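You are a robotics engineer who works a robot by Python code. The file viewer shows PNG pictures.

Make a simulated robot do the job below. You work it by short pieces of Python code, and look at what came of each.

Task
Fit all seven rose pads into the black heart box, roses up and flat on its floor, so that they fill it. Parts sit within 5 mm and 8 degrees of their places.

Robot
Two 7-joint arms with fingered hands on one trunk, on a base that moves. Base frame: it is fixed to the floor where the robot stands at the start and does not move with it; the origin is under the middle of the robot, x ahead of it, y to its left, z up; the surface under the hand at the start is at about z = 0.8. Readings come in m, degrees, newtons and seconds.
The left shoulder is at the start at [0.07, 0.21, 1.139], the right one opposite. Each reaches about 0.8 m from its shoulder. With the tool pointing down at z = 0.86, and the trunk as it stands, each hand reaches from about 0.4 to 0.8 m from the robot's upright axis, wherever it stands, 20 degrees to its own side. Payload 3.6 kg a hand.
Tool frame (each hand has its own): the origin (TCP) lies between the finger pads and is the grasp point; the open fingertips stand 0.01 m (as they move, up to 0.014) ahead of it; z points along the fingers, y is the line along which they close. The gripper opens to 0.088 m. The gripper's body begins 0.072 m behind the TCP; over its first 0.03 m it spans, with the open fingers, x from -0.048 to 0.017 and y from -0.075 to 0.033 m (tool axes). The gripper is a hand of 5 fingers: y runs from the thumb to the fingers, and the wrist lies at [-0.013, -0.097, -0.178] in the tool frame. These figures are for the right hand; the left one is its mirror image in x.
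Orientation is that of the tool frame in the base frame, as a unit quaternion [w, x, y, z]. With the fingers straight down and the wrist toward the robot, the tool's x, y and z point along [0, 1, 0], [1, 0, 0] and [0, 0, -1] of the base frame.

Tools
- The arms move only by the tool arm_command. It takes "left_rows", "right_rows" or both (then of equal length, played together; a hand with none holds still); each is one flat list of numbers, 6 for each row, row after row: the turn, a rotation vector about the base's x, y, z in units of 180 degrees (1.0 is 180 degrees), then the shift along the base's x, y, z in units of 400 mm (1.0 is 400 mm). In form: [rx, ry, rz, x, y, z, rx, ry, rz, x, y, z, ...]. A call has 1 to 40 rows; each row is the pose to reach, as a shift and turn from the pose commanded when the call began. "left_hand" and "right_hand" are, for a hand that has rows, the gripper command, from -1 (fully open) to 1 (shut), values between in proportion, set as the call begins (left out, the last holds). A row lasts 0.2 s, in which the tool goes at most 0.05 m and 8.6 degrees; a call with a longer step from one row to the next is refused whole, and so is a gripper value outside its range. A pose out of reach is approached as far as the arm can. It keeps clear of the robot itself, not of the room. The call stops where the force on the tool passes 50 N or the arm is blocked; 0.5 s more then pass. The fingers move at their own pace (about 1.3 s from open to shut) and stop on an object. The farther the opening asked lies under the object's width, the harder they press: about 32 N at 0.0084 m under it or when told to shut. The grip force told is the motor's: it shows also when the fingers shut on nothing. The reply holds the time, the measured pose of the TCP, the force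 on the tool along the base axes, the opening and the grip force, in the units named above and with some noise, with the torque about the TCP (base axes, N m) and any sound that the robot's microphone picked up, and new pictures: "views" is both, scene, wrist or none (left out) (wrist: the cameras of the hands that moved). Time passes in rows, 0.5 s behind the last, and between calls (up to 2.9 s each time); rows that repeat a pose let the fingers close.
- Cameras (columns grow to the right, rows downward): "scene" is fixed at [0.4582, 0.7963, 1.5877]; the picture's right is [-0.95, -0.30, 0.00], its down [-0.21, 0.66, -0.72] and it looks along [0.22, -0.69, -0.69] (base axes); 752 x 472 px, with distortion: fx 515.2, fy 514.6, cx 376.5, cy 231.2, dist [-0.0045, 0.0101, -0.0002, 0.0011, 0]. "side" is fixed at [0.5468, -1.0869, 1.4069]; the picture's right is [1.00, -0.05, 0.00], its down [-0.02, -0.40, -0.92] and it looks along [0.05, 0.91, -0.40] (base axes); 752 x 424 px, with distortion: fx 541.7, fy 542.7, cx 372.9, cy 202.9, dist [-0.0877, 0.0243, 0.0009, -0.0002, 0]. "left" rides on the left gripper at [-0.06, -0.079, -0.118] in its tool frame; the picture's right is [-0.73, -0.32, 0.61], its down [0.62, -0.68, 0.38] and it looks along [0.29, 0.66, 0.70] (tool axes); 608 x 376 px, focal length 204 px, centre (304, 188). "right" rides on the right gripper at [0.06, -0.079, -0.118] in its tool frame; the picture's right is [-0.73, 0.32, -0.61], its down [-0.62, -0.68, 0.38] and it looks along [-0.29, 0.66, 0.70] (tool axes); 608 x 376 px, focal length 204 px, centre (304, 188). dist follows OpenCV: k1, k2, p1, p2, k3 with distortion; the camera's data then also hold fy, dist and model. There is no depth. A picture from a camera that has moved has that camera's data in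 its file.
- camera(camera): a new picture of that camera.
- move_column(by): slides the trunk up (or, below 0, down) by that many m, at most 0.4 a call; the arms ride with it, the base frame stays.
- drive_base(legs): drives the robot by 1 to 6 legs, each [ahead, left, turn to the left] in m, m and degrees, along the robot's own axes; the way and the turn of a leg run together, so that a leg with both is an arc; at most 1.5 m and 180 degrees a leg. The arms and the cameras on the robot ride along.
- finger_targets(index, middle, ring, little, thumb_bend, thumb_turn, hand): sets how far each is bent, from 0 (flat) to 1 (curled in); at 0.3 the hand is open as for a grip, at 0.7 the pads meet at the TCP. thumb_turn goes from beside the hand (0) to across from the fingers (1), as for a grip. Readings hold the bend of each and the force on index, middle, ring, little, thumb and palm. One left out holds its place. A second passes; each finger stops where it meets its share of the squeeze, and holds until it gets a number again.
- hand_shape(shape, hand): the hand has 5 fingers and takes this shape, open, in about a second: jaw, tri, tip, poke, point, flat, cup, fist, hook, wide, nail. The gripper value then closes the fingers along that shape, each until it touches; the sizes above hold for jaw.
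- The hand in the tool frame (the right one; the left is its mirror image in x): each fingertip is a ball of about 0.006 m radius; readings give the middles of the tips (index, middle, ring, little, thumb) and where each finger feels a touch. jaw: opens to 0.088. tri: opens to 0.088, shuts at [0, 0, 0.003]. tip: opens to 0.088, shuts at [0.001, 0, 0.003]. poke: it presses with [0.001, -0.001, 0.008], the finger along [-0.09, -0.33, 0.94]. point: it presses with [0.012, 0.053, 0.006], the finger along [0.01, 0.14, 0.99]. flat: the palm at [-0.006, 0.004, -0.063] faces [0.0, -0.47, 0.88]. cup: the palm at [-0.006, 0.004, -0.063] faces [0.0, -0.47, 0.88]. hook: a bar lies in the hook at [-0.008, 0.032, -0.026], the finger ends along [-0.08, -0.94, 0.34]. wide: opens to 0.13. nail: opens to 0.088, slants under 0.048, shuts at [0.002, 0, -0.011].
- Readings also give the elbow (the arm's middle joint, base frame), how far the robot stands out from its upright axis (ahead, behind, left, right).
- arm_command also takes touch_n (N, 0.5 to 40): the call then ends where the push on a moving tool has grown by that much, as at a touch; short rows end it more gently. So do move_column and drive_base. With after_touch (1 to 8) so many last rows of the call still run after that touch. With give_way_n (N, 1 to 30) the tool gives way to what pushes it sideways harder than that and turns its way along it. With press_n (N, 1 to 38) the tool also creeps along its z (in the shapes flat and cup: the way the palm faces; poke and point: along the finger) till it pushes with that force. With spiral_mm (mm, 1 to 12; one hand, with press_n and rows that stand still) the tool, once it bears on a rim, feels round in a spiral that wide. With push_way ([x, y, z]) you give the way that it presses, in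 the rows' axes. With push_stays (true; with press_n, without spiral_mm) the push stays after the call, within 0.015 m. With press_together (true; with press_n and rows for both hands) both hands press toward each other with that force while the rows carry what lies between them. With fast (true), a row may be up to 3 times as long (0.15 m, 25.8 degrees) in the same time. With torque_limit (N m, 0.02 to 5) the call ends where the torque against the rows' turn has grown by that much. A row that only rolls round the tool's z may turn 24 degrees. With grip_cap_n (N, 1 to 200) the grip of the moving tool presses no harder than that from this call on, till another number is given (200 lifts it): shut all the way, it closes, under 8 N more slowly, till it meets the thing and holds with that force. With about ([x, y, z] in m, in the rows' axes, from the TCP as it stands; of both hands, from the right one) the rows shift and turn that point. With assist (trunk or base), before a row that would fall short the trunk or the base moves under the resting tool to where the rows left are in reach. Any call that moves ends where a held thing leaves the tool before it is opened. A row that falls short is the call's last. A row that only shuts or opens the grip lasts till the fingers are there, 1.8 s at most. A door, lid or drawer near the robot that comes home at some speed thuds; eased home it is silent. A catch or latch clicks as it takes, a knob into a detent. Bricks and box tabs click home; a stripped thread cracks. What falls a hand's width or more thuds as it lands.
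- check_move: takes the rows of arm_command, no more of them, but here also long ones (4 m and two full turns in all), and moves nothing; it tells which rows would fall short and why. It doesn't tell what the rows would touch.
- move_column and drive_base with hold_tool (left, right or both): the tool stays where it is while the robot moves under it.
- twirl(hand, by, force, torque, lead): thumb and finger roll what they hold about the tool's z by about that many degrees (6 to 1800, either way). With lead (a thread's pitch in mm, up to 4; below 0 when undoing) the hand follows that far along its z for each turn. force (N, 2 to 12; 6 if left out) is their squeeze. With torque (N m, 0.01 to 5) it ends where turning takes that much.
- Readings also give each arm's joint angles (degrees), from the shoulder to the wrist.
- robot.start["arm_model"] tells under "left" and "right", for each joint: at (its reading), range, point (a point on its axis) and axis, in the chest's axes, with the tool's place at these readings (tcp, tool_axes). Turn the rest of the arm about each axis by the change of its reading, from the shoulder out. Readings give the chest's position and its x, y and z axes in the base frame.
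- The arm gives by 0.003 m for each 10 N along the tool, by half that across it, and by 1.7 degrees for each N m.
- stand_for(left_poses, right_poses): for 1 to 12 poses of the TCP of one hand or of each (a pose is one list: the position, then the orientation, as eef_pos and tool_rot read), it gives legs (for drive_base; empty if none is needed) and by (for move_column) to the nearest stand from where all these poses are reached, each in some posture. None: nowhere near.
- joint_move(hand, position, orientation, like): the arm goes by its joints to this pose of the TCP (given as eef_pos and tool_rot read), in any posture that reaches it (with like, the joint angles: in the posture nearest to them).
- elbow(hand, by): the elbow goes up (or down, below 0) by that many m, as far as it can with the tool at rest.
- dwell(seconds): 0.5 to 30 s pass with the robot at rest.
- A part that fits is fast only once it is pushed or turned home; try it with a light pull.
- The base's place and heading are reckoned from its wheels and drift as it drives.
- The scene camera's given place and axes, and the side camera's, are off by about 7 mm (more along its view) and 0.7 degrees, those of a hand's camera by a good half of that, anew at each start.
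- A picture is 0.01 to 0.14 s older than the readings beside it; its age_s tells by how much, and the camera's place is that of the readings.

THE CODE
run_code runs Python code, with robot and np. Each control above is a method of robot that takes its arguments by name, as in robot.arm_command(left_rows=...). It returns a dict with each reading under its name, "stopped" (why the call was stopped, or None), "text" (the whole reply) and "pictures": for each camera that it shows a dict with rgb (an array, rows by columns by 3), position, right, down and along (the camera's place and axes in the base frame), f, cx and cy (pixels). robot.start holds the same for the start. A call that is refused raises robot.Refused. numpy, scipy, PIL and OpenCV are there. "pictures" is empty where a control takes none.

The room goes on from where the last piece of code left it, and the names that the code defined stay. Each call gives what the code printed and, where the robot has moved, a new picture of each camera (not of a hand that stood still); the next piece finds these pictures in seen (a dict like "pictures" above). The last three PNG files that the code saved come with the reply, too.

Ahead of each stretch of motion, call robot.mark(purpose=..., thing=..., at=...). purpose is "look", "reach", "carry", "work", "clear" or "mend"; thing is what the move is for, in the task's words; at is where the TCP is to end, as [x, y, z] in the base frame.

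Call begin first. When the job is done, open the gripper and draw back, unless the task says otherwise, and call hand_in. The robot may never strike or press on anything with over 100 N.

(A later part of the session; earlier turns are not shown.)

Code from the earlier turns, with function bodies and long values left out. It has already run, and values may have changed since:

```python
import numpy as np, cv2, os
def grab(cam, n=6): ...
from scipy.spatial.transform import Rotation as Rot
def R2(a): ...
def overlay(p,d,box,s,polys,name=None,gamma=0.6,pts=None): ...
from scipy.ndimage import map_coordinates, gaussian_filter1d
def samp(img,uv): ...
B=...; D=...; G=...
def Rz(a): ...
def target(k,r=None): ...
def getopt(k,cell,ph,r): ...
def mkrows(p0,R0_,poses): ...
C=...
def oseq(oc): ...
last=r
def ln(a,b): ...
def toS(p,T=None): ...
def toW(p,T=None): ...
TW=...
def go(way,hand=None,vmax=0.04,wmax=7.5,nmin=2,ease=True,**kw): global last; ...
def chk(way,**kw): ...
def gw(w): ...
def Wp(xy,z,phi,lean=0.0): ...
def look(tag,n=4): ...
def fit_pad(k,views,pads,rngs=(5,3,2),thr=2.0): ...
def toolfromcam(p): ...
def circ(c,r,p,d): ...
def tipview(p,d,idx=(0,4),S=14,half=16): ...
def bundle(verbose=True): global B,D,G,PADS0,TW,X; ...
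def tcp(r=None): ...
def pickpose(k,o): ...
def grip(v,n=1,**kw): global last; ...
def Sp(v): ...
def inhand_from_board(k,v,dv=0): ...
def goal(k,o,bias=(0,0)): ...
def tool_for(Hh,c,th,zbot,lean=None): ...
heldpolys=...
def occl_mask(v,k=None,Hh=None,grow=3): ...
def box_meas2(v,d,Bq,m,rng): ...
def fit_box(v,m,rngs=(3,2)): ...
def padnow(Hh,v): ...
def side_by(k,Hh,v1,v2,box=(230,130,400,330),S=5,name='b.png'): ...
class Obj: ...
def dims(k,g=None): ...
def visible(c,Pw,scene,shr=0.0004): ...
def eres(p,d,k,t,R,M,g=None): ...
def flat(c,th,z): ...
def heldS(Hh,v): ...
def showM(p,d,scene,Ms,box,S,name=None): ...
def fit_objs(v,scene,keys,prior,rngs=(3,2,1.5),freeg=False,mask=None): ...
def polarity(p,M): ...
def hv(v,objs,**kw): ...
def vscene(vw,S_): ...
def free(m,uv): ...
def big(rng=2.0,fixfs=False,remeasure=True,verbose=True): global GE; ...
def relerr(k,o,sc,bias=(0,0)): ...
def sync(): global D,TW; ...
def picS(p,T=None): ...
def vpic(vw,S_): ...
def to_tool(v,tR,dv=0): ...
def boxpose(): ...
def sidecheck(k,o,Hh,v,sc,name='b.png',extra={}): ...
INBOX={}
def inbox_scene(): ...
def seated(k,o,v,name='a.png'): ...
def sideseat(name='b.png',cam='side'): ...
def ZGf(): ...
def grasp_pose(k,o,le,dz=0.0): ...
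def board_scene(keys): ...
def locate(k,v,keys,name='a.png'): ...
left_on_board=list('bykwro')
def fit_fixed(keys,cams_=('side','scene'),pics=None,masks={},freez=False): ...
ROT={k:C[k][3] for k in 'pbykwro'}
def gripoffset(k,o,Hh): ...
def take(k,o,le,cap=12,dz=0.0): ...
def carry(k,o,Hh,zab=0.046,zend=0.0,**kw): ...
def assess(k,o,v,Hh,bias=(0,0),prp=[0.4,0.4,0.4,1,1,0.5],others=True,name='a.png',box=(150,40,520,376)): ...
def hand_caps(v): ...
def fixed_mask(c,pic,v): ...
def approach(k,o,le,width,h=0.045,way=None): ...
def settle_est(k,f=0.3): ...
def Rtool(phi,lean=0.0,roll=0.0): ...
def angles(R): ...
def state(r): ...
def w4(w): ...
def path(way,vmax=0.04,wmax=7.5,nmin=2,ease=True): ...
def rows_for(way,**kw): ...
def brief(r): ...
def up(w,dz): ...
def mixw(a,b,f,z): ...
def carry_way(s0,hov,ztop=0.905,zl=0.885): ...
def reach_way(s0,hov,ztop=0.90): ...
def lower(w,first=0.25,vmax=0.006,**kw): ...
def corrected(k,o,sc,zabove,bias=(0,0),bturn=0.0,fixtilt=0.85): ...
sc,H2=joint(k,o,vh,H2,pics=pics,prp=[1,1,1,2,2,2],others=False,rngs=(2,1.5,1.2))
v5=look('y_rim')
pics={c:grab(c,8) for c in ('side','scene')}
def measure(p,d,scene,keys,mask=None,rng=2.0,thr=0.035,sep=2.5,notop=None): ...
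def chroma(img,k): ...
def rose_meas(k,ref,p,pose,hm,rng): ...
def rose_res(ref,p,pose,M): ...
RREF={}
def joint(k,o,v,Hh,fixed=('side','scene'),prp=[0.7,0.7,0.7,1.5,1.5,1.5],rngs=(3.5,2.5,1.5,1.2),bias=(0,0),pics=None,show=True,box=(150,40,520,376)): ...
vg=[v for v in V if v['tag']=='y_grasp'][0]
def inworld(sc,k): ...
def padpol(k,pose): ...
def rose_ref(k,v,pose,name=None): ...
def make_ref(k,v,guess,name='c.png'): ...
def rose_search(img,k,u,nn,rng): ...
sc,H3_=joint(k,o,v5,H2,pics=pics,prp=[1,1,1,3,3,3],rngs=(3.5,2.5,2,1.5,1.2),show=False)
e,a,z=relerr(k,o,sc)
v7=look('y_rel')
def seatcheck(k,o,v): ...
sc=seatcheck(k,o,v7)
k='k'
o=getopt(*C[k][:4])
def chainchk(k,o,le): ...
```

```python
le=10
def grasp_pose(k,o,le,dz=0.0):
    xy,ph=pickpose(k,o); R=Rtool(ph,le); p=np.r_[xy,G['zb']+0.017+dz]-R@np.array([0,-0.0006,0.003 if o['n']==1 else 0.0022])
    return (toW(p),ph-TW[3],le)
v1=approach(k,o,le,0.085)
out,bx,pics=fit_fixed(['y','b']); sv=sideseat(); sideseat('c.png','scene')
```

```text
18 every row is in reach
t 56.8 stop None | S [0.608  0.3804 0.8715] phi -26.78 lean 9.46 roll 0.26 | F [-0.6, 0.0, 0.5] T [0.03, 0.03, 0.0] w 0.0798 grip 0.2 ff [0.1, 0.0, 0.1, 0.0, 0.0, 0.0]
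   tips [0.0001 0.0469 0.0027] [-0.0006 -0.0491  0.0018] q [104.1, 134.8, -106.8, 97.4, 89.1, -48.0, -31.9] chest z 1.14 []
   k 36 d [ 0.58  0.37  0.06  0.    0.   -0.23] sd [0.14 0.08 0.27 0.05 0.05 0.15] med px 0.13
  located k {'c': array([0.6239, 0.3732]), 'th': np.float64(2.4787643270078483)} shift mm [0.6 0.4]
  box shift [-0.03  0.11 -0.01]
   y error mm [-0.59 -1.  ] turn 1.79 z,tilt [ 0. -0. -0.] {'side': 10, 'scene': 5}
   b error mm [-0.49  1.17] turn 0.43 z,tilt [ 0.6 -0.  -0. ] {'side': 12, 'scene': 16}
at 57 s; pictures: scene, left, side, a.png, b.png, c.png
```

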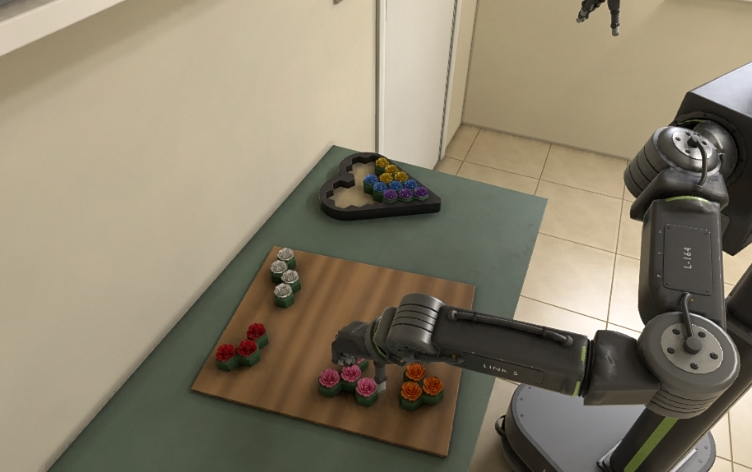

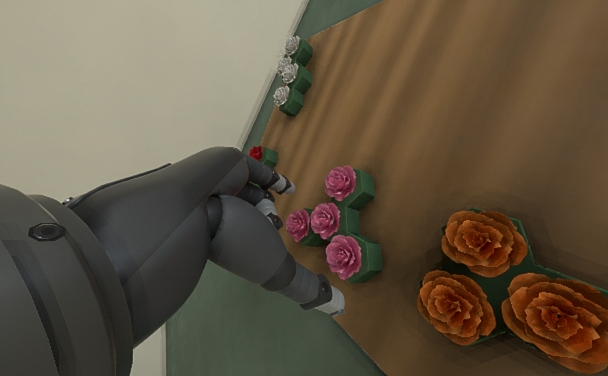

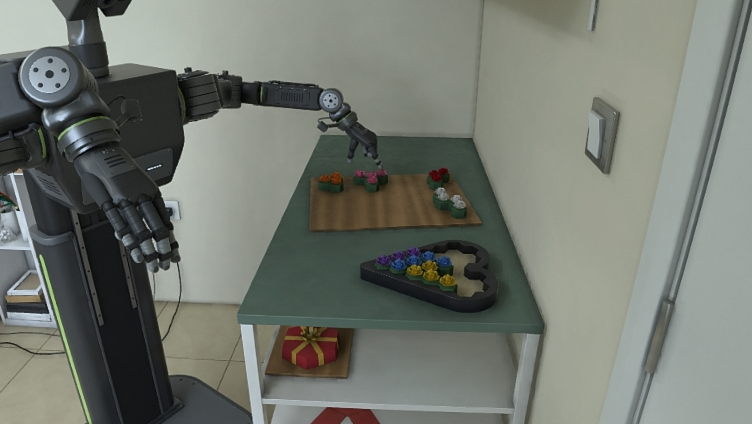

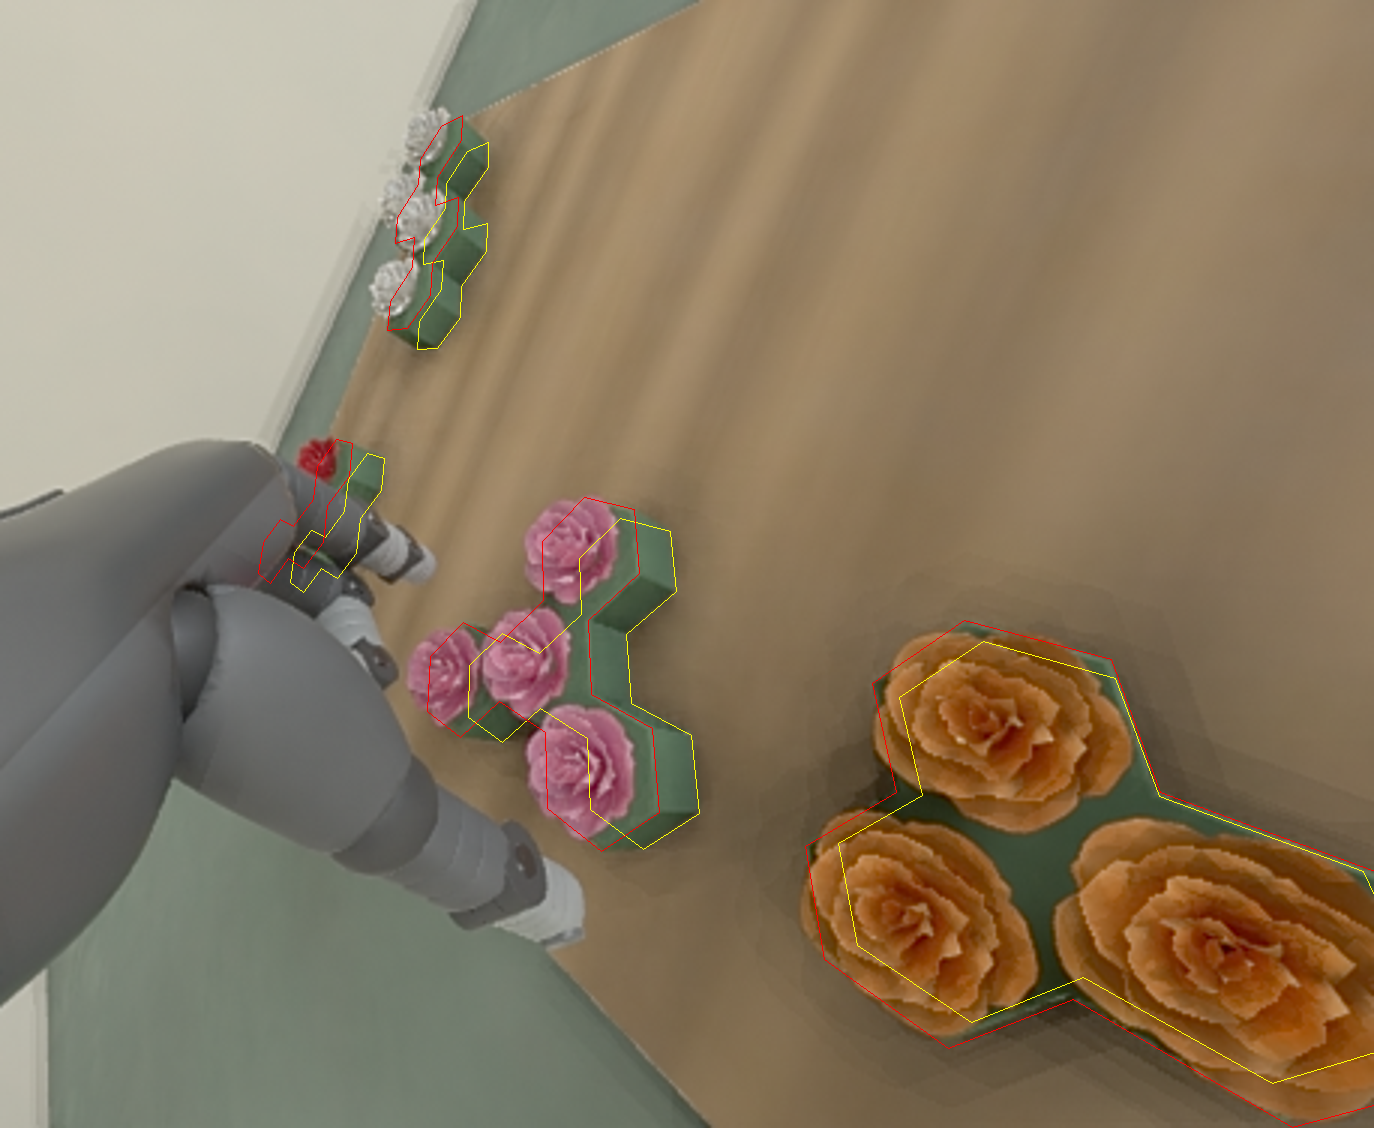

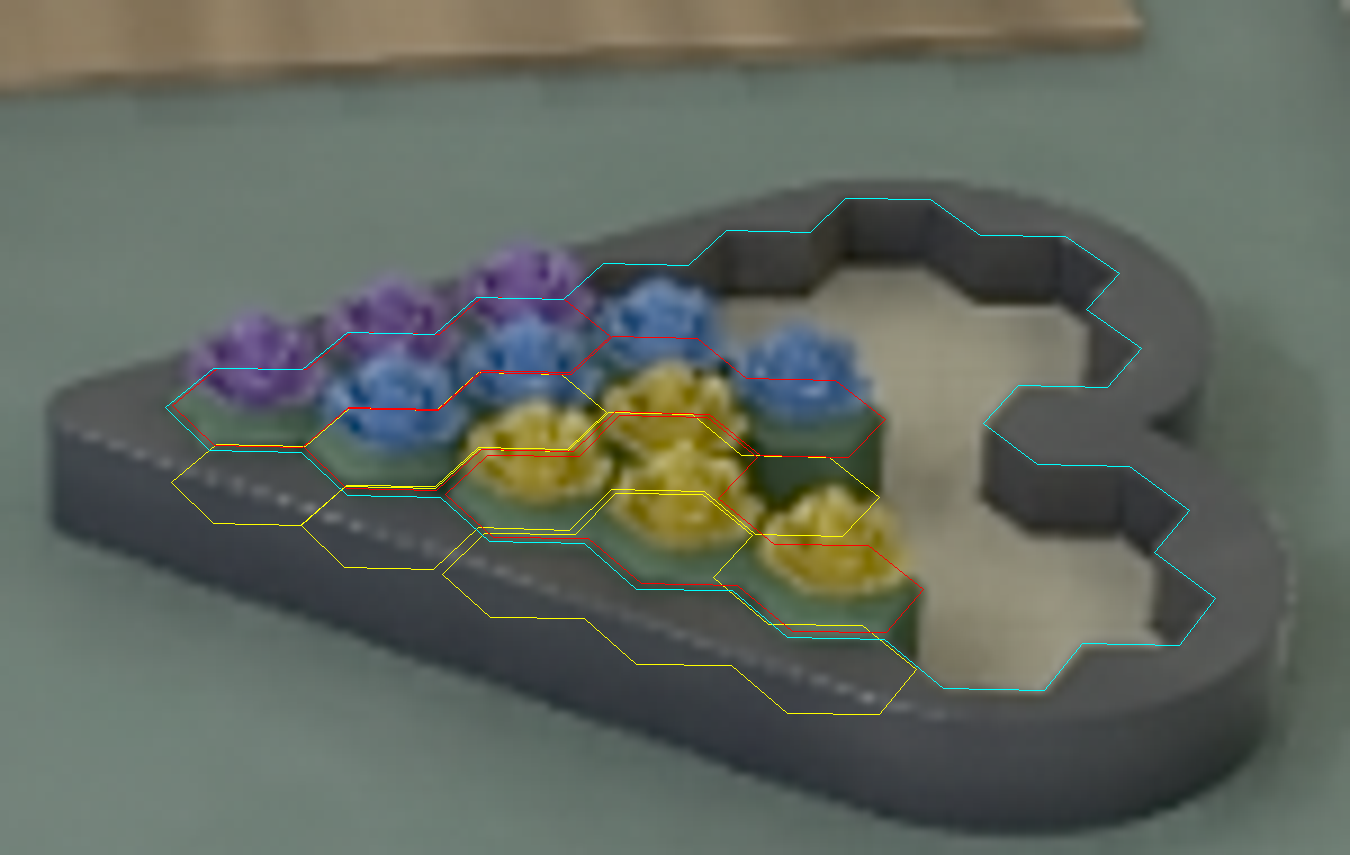

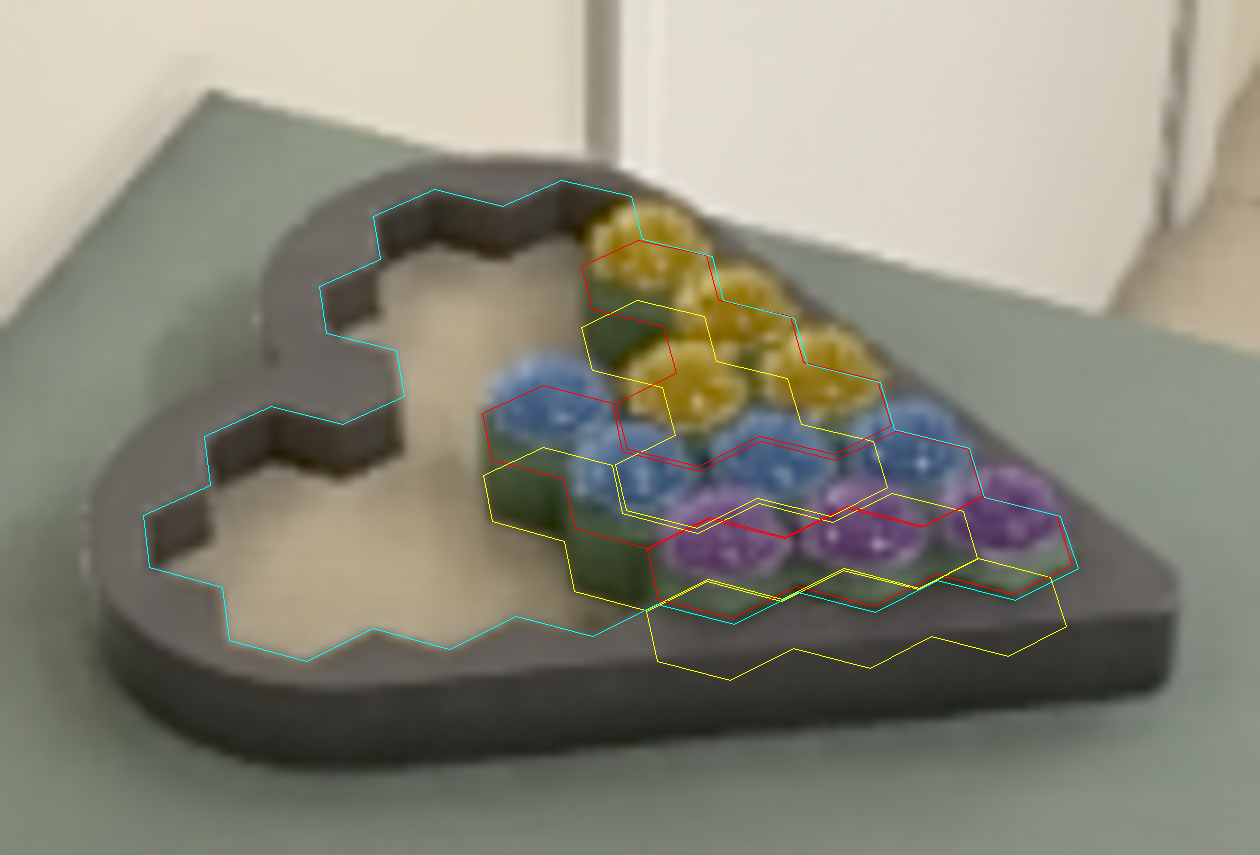

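```python
def take(k,o,le,cap=12,dz=0.0,touch=None):
    gp=grasp_pose(k,o,le,dz); kw=dict(touch_n=touch) if touch else {}
    go([up(gp,0.022),gp],vmax=0.014,**kw)
    v2=look(k+'_grasp'); s1=locate(k,v2,left_on_board); pose=make_ref(k,v2,s1[k]); Hh=RREF[k]['H']; off=Rot.from_euler('y',le,degrees=True).as_matrix()@gripoffset(k,o,Hh); print('  grip point, level axes',off)
    if np.abs(off[:2]-[0.003*np.sin(np.radians(le)),-0.0006]).max()>0.0035 or last['stopped']: print('NOT CENTRED'); return None,None
    grip(1.0,grip_cap_n=cap)
    v3=look(k+'_closed'); s1,_=fit_objs(v3,{k:pose},[k],{k:[2,2,0.5,0.3,0.3,2]},rngs=(4,3,2,1.5)); Hh=to_tool(v3,s1[k]); print('  grip point in tool',gripoffset(k,o,Hh))
    overlay(picS(v3),D['left'],(200,80,450,360),5,heldpolys(k,Hh,v3),'a.png')
    return Hh,v3
settle_est(k,0.5)
HH,vc=take(k,o,le,cap=12,dz=0.0005,touch=4)
```

```text
t 59.1 stop None | S [0.6074 0.3806 0.8298] phi -26.82 lean 10.37 roll 0.07 | F [-0.2, 0.7, -0.8] T [-0.01, 0.03, -0.03] w 0.0798 grip 0.1 ff [0.1, 0.0, 0.1, 0.1, 0.0, 0.0]
   tips [0.0001 0.0469 0.0027] [-0.0006 -0.0491  0.0018] q [107.4, 134.7, -114.5, 95.1, 87.0, -42.4, -33.6] chest z 1.139 []
   k 37 d [-0.01  0.26  0.89 -0.   -0.   -0.22] sd [0.18 0.08 0.25 0.05 0.05 0.14] med px 0.11
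  located k {'c': array([0.6236, 0.3733]), 'th': np.float64(2.3722743213587383)} shift mm [-0.   0.3]
   k 37 d [-0.06 -0.02  0.08  0.   -0.    0.  ] sd [0.16 0.07 0.21 0.03 0.03 0.14] med px 0.11
  rose points 85 grip point [-0.0027 -0.0004  0.0202]
  grip point, level axes [ 0.0009 -0.0004  0.0203]
t 60.3 stop None | S [0.6075 0.3804 0.83  ] phi -26.81 lean 10.39 roll 0.12 | F [-0.3, 0.9, 0.5] T [0.01, 0.01, 0.01] w 0.077 grip 12.4 ff [10.0, 0.1, 0.0, 0.0, 10.5, 0.0]
   tips [0.0002 0.0391 0.0045] [-0.0004 -0.0412  0.0034] q [107.4, 134.6, -114.5, 95.1, 86.9, -42.4, -33.5] chest z 1.139 ['left_touch: [[-0.0006, 0.0331, -0.0086], -, -, -, [0.0, -0.0363, 0.0024]]']
   k 32 d [-0.66  1.19 -0.1  -0.02 -0.16 -0.65] sd [0.31 0.1  0.32 0.24 0.33 0.22] med px 0.11
  grip point in tool [-0.0016 -0.0016  0.0208]
at 60 s; pictures: scene, left, side, c.png, a.png
```

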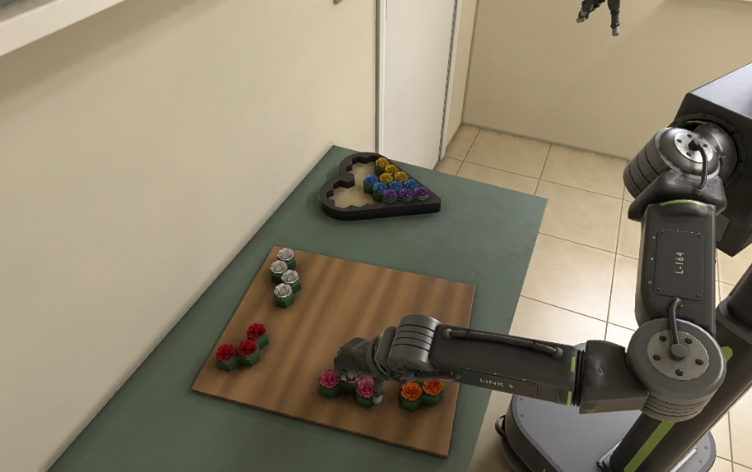

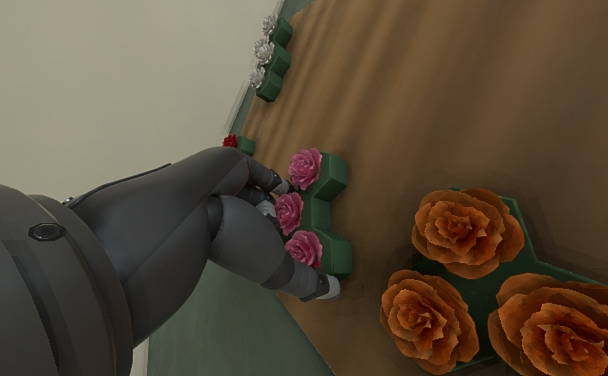

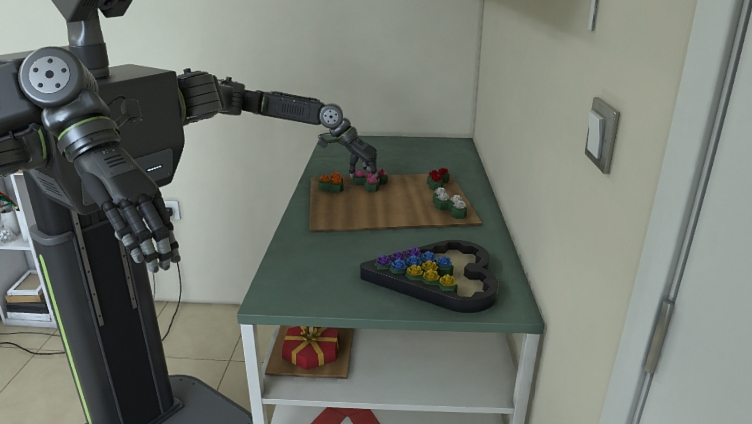

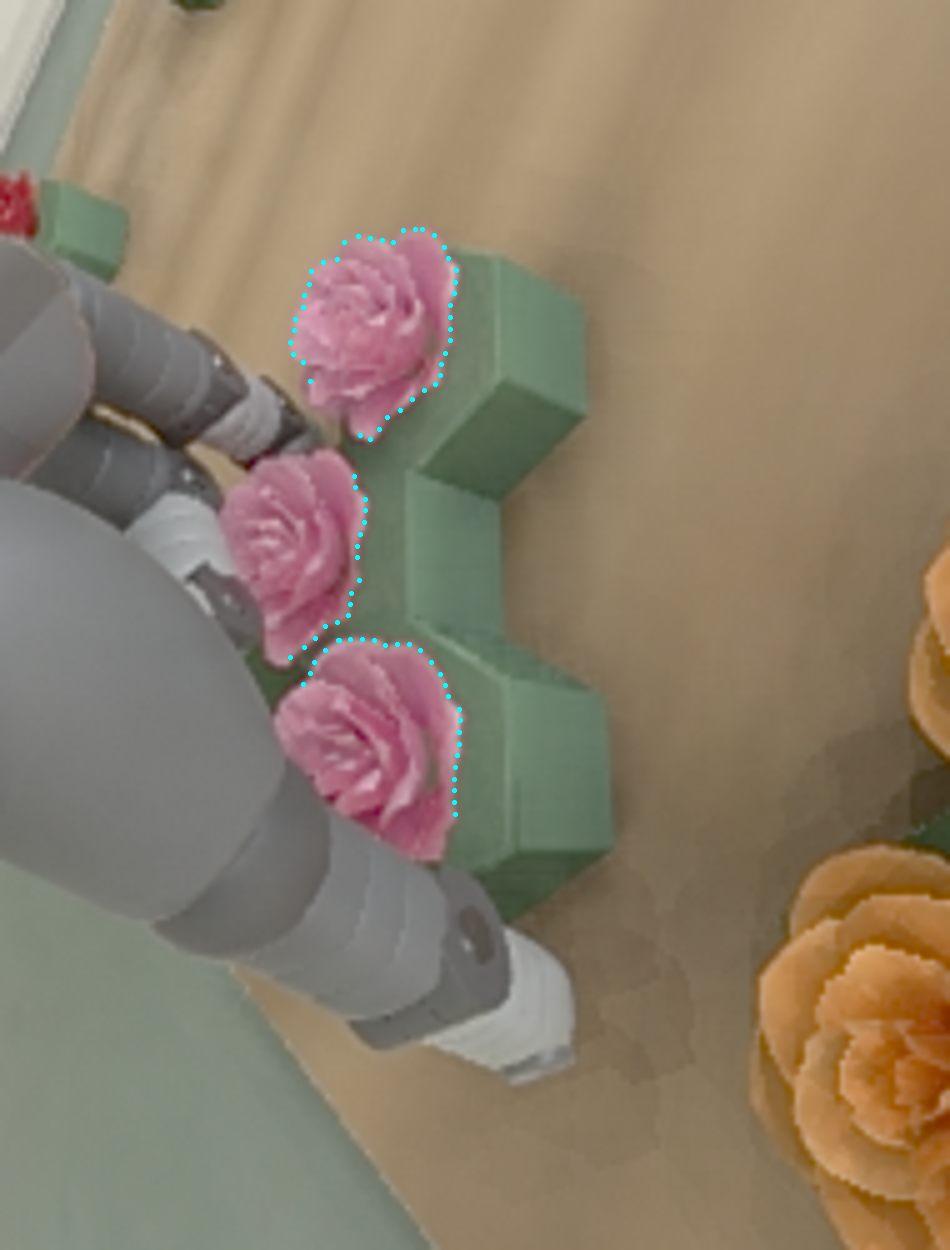

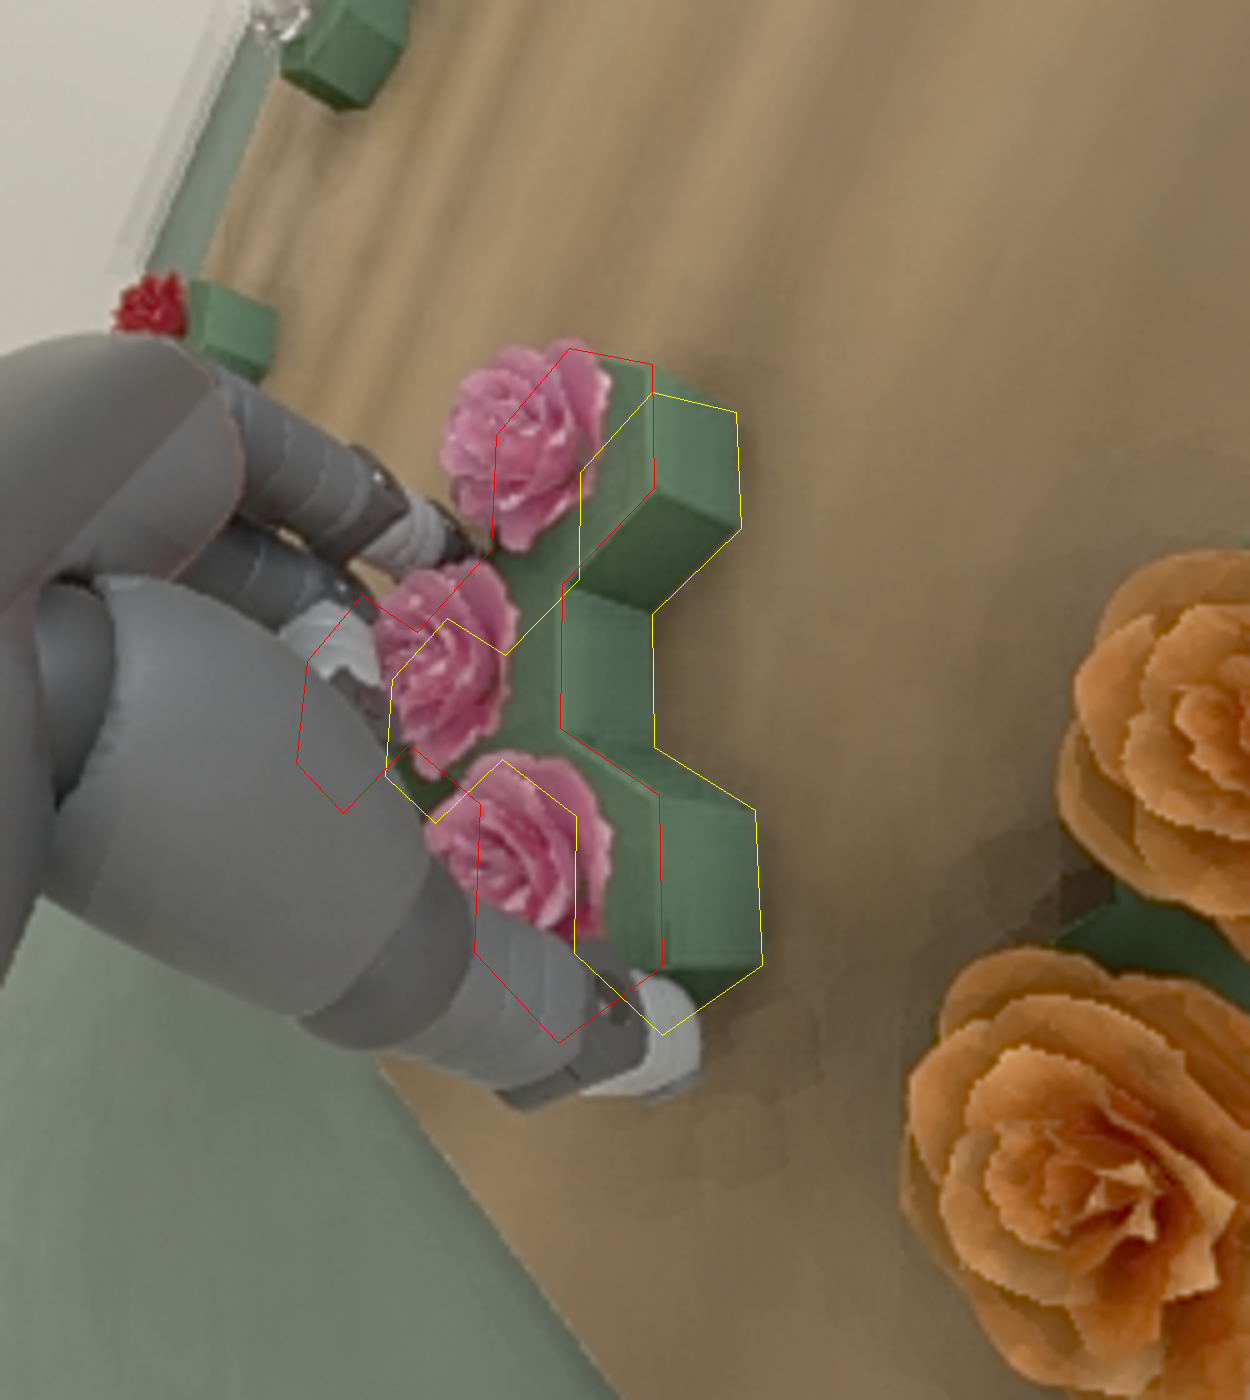

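```python
INBOX['y']=dict(c=target('y')[0]+[-0.0002,-0.0003],th=180.7); INBOX['b']=dict(c=target('b')[0]+[-0.0006,0.0005],th=-60.1)
def tool_for(Hh,c,th,zbot):
    phi,le,ro=angles(Rz(th)@Hh['R'].T); p=np.r_[c,zbot]-Rtool(phi,le,ro)@Hh['t']
    return (toW(p),phi-TW[3],le,ro)
vh=carry(k,o,HH,zab=0.048)
if vh is not None:
    left_on_board.remove(k)
    pics={c:grab(c,8) for c in ('side','scene')}
    sc,H2=joint(k,o,vh,HH,pics=pics,prp=[1,1,1,3,3,3],rngs=(4,3,2,1.5,1.2)); print('grip point',gripoffset(k,o,H2)); side_by(k,HH,vc,vh,box=(230,120,400,320),name='c.png')
```

```text
19 every row is in reach
t 64.8 stop None | S [ 0.7787 -0.1322  0.8776] phi -93.39 lean 10.41 roll -0.03 | F [-0.5, 0.3, -0.7] T [0.03, -0.02, 0.0] w 0.0747 grip 12.5 ff [9.5, 0.0, 0.1, 0.0, 9.7, 0.0]
   tips [-0.0001  0.0378  0.0051] [ 0.0003 -0.0398  0.0032] q [87.8, 50.5, -105.2, 53.6, 131.0, -49.2, -72.6] chest z 1.1399 ['left_touch: [[-0.0005, 0.0329, -0.0089], -, -, -, [0.0001, -0.0362, 0.0024]]']
  hand [-0.41  0.91  0.65  0.02  0.09  0.12] slip [-0.15 -0.01  0.73 -0.09  1.87  0.47] {'box': 61, 'k': 32} rose 65 0.16 {'side': 45, 'scene': 32}
 HELD  pad error in box frame mm [-0.32 -0.1 ] turn 0.63 above floor 48.0 tilt [1.86 0.55]
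grip point [-0.0023 -0.0015  0.02  ]
at 65 s; pictures: scene, left, side, a.png, b.png, c.png
```

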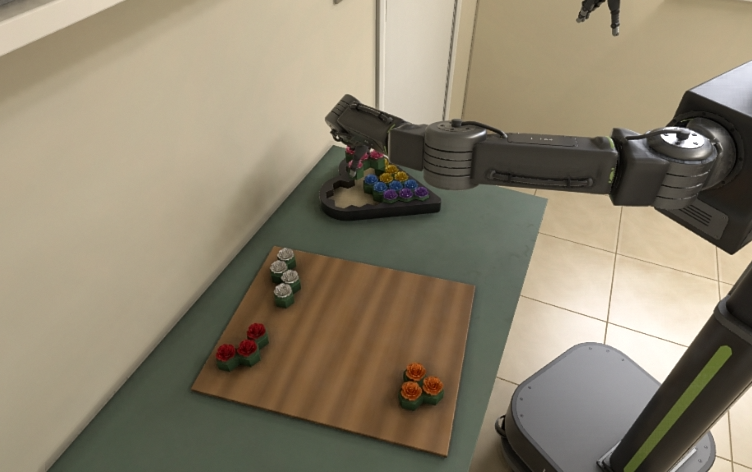

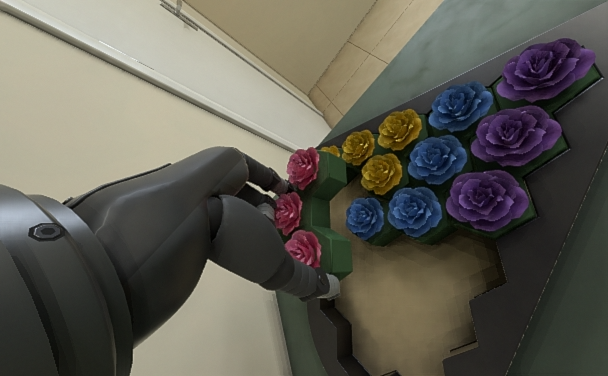

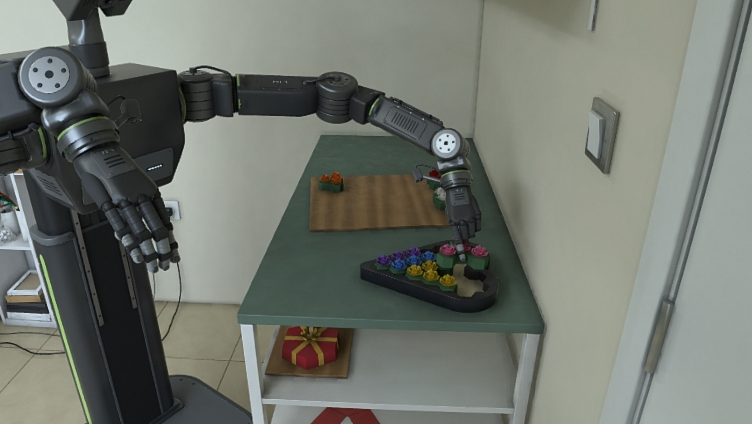

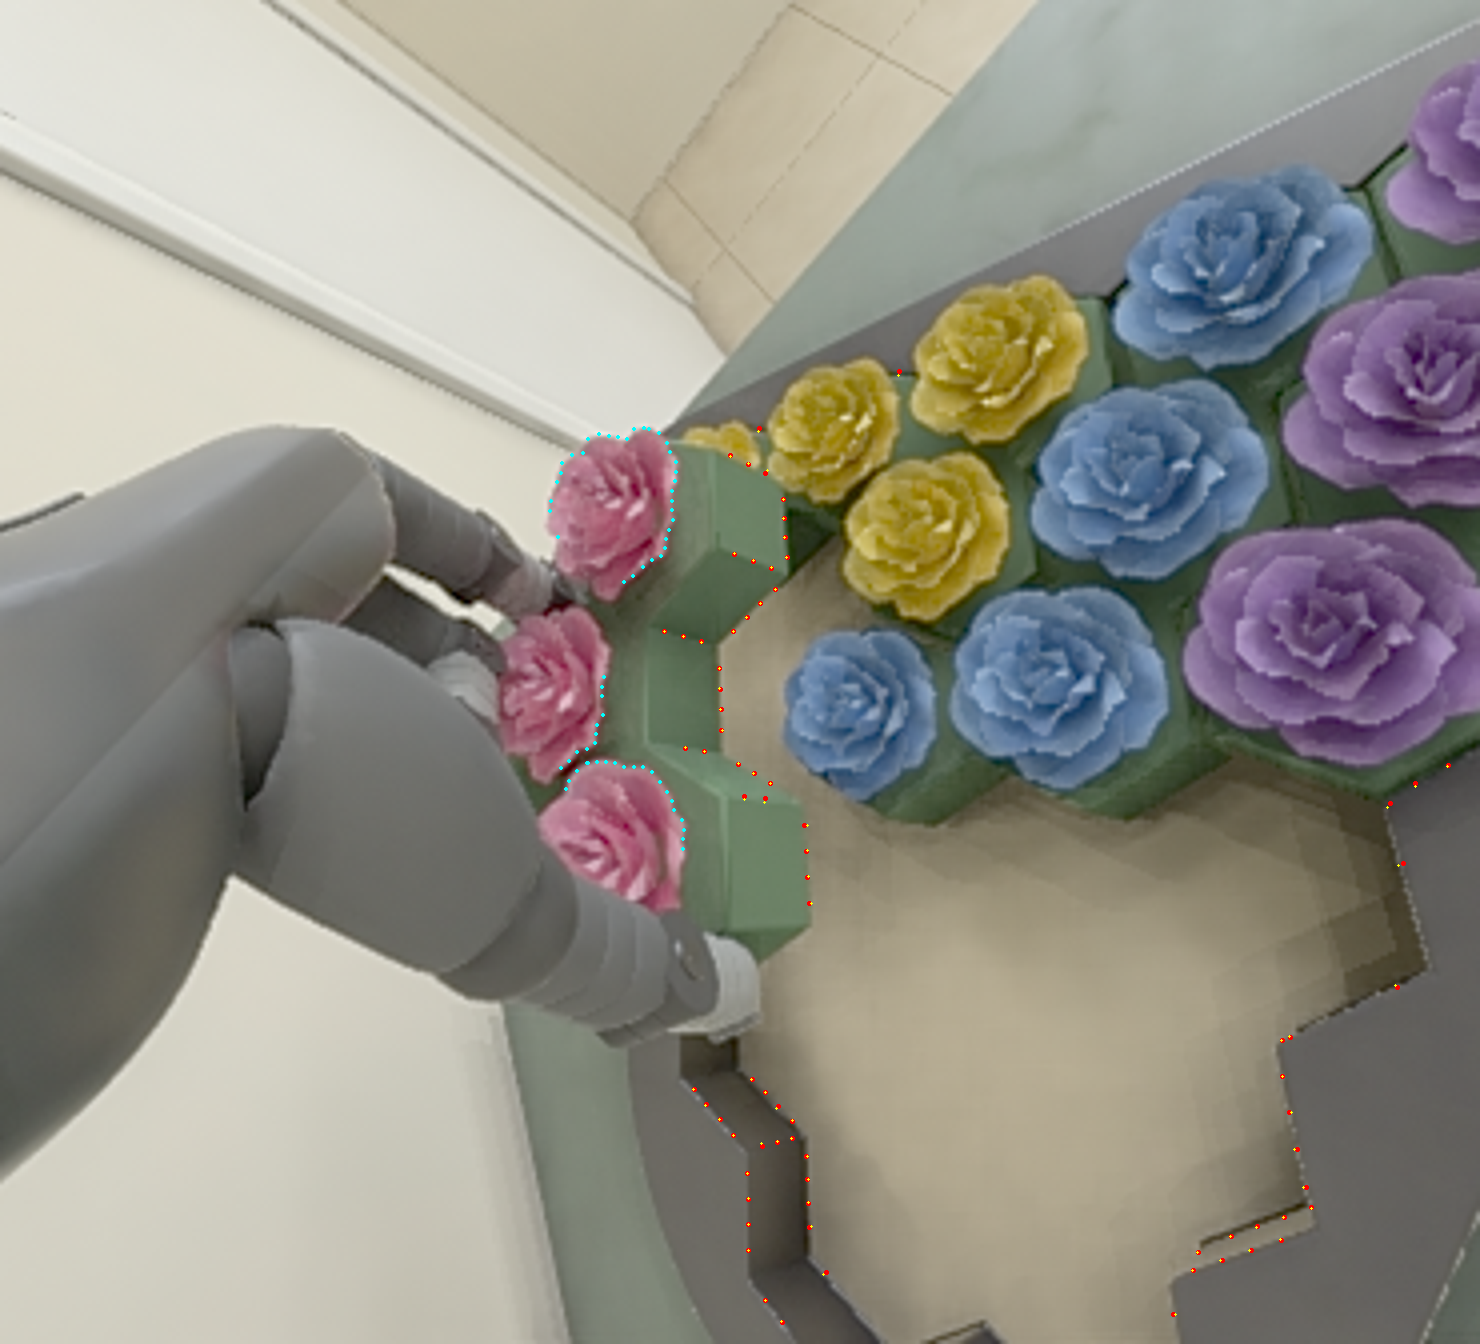

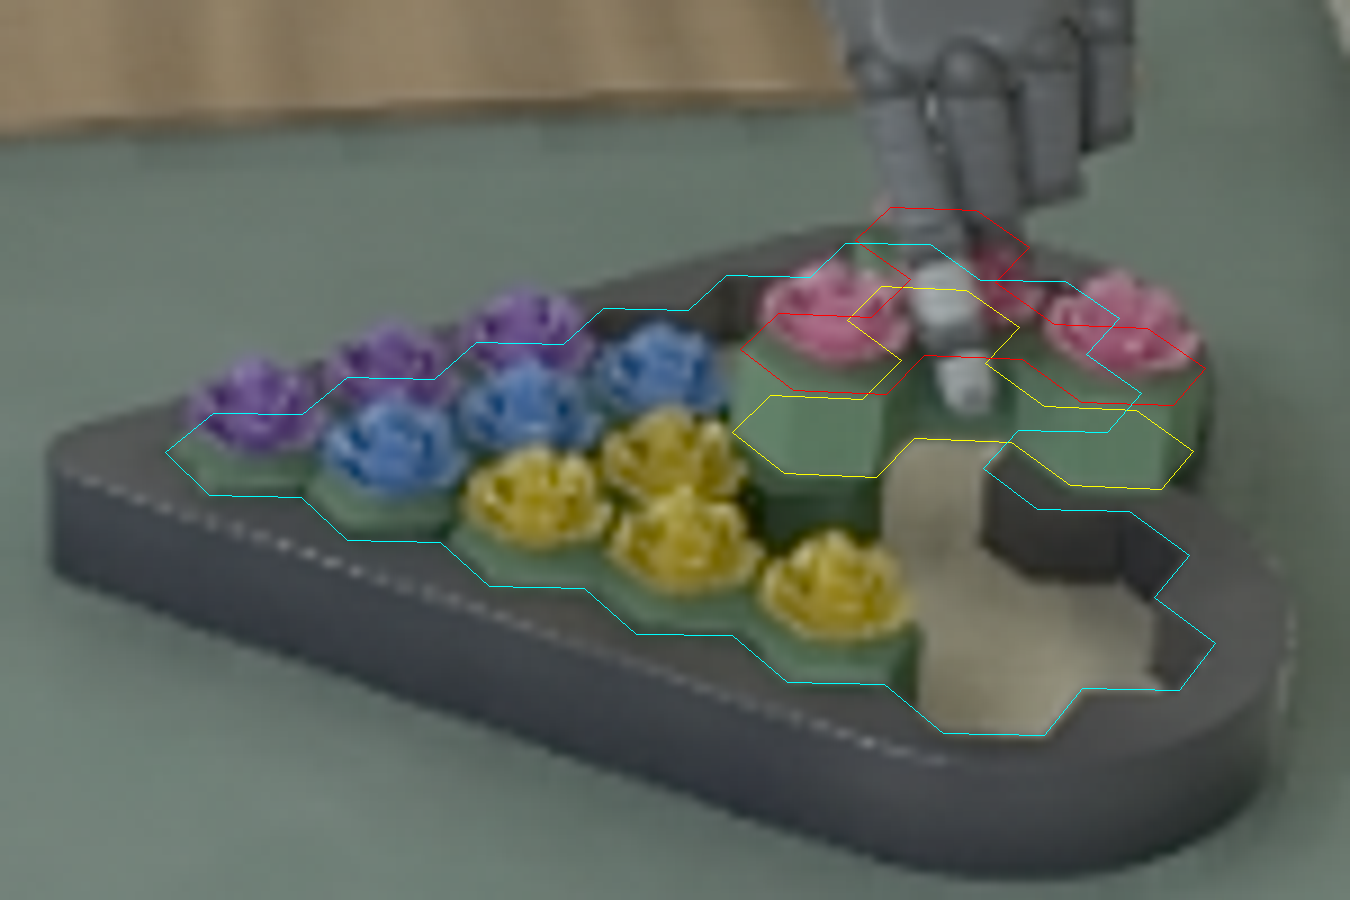

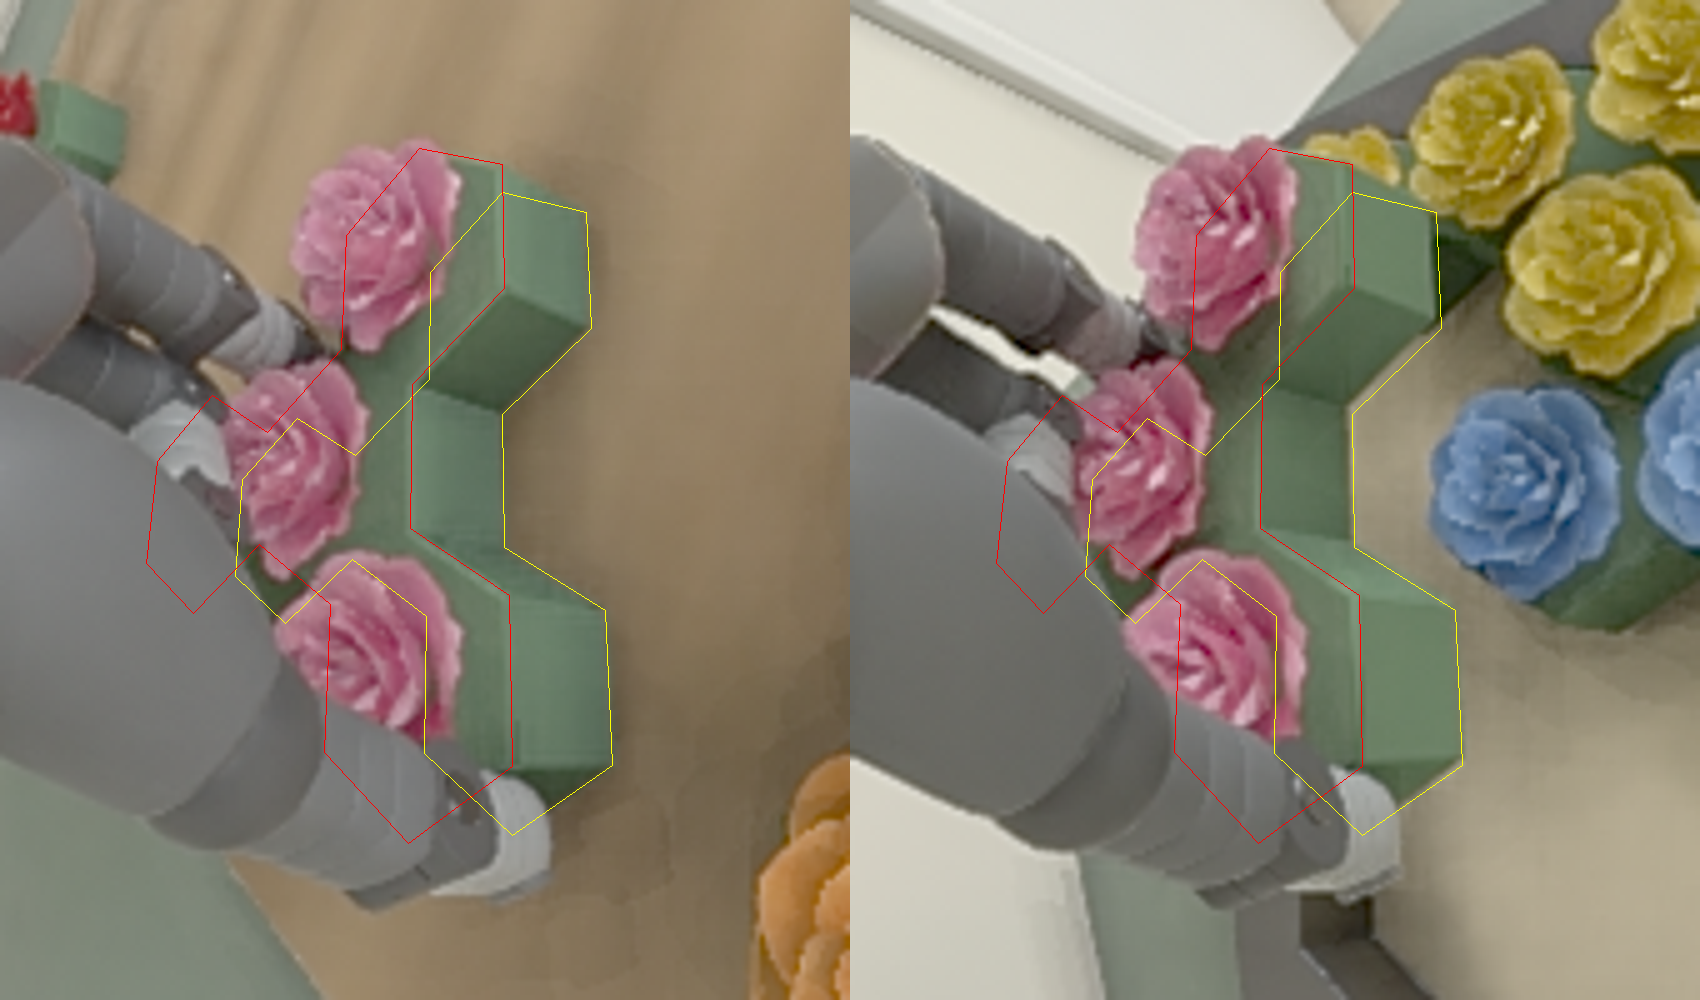

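```python
w1=corrected(k,o,sc,0.0255); print(w1,state(last))
r=lower(w1,first=0.2,touch_n=2.5,vmax=0.005,wmax=2.0,ease=False)
v5=look('k_rim'); pics={c:grab(c,8) for c in ('side','scene')}
sc,H3_=joint(k,o,v5,H2,pics=pics,prp=[0.4,0.4,0.4,0.8,0.8,0.8])
def neighbours(v,sc,keys,name='c.png',box=(230,80,608,376)):
    Rr=sc['box'][1]@boxpose()[1].T; s=dict(sc); pr={a:[1,1,0.05,0.02,0.02,0.7] for a in keys}
    s2,M2=fit_objs(v,s,keys,pr,rngs=(2.5,1.5))
    for a in keys: print('   ',a,end=''); relerr(a,dict(r=ROT[a]),s2)
    pol=[]
    for a in s2:
        if a!='box': pol+=padpol(a,s2[a])[1:] if a in INBOX else padpol(a,s2[a])[:1]
    overlay(picS(v),D['left'],box,4,pol,name,gamma=0.5); return s2
_=neighbours(v5,sc,['b'])
```

```text
(array([ 0.7798, -0.1252,  0.8556]), np.float64(-94.02299114881049), np.float64(12.003678887894758), np.float64(0.41113452060335215)) (array([ 0.7798, -0.1252,  0.878 ]), np.float64(-93.39331390965303), np.float64(10.410382138957415), np.float64(-0.03349270415153349))
t 66.4 stop None | S [ 0.7778 -0.1325  0.8563] phi -93.94 lean 11.89 roll 0.45 | F [0.1, -0.3, -0.9] T [0.02, -0.01, 0.01] w 0.0747 grip 11.7 ff [9.6, 0.0, 0.0, 0.0, 9.8, 0.0]
   tips [-0.0001  0.0378  0.0051] [ 0.0003 -0.0398  0.0032] q [85.1, 50.3, -104.5, 53.8, 130.1, -46.4, -74.2] chest z 1.1399 ['left_touch: [[-0.0013, 0.0333, -0.0092], -, -, -, [-0.0003, -0.0364, 0.0026]]']
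  hand [-0.43  0.5   1.27 -0.03 -0.12  0.07] slip [ 0.09 -0.07  0.01 -0.34 -0.14 -0.06] {'box': 57, 'k': 18} rose 67 0.12 {'side': 36, 'scene': 17}
 HELD  pad error in box frame mm [-0.6  -0.94] turn -0.02 above floor 27.4 tilt [0.02 0.41]
   b 15 d [ 0.92  0.23  0.01 -0.   -0.   -0.34] sd [0.18 0.14 0.05 0.02 0.02 0.21] med px 0.15
    b  pad error in box frame mm [0.3  0.81] turn -0.44 above floor 0.0 tilt [-0. -0.]
at 66 s; pictures: scene, left, side, a.png, b.png, c.png
```

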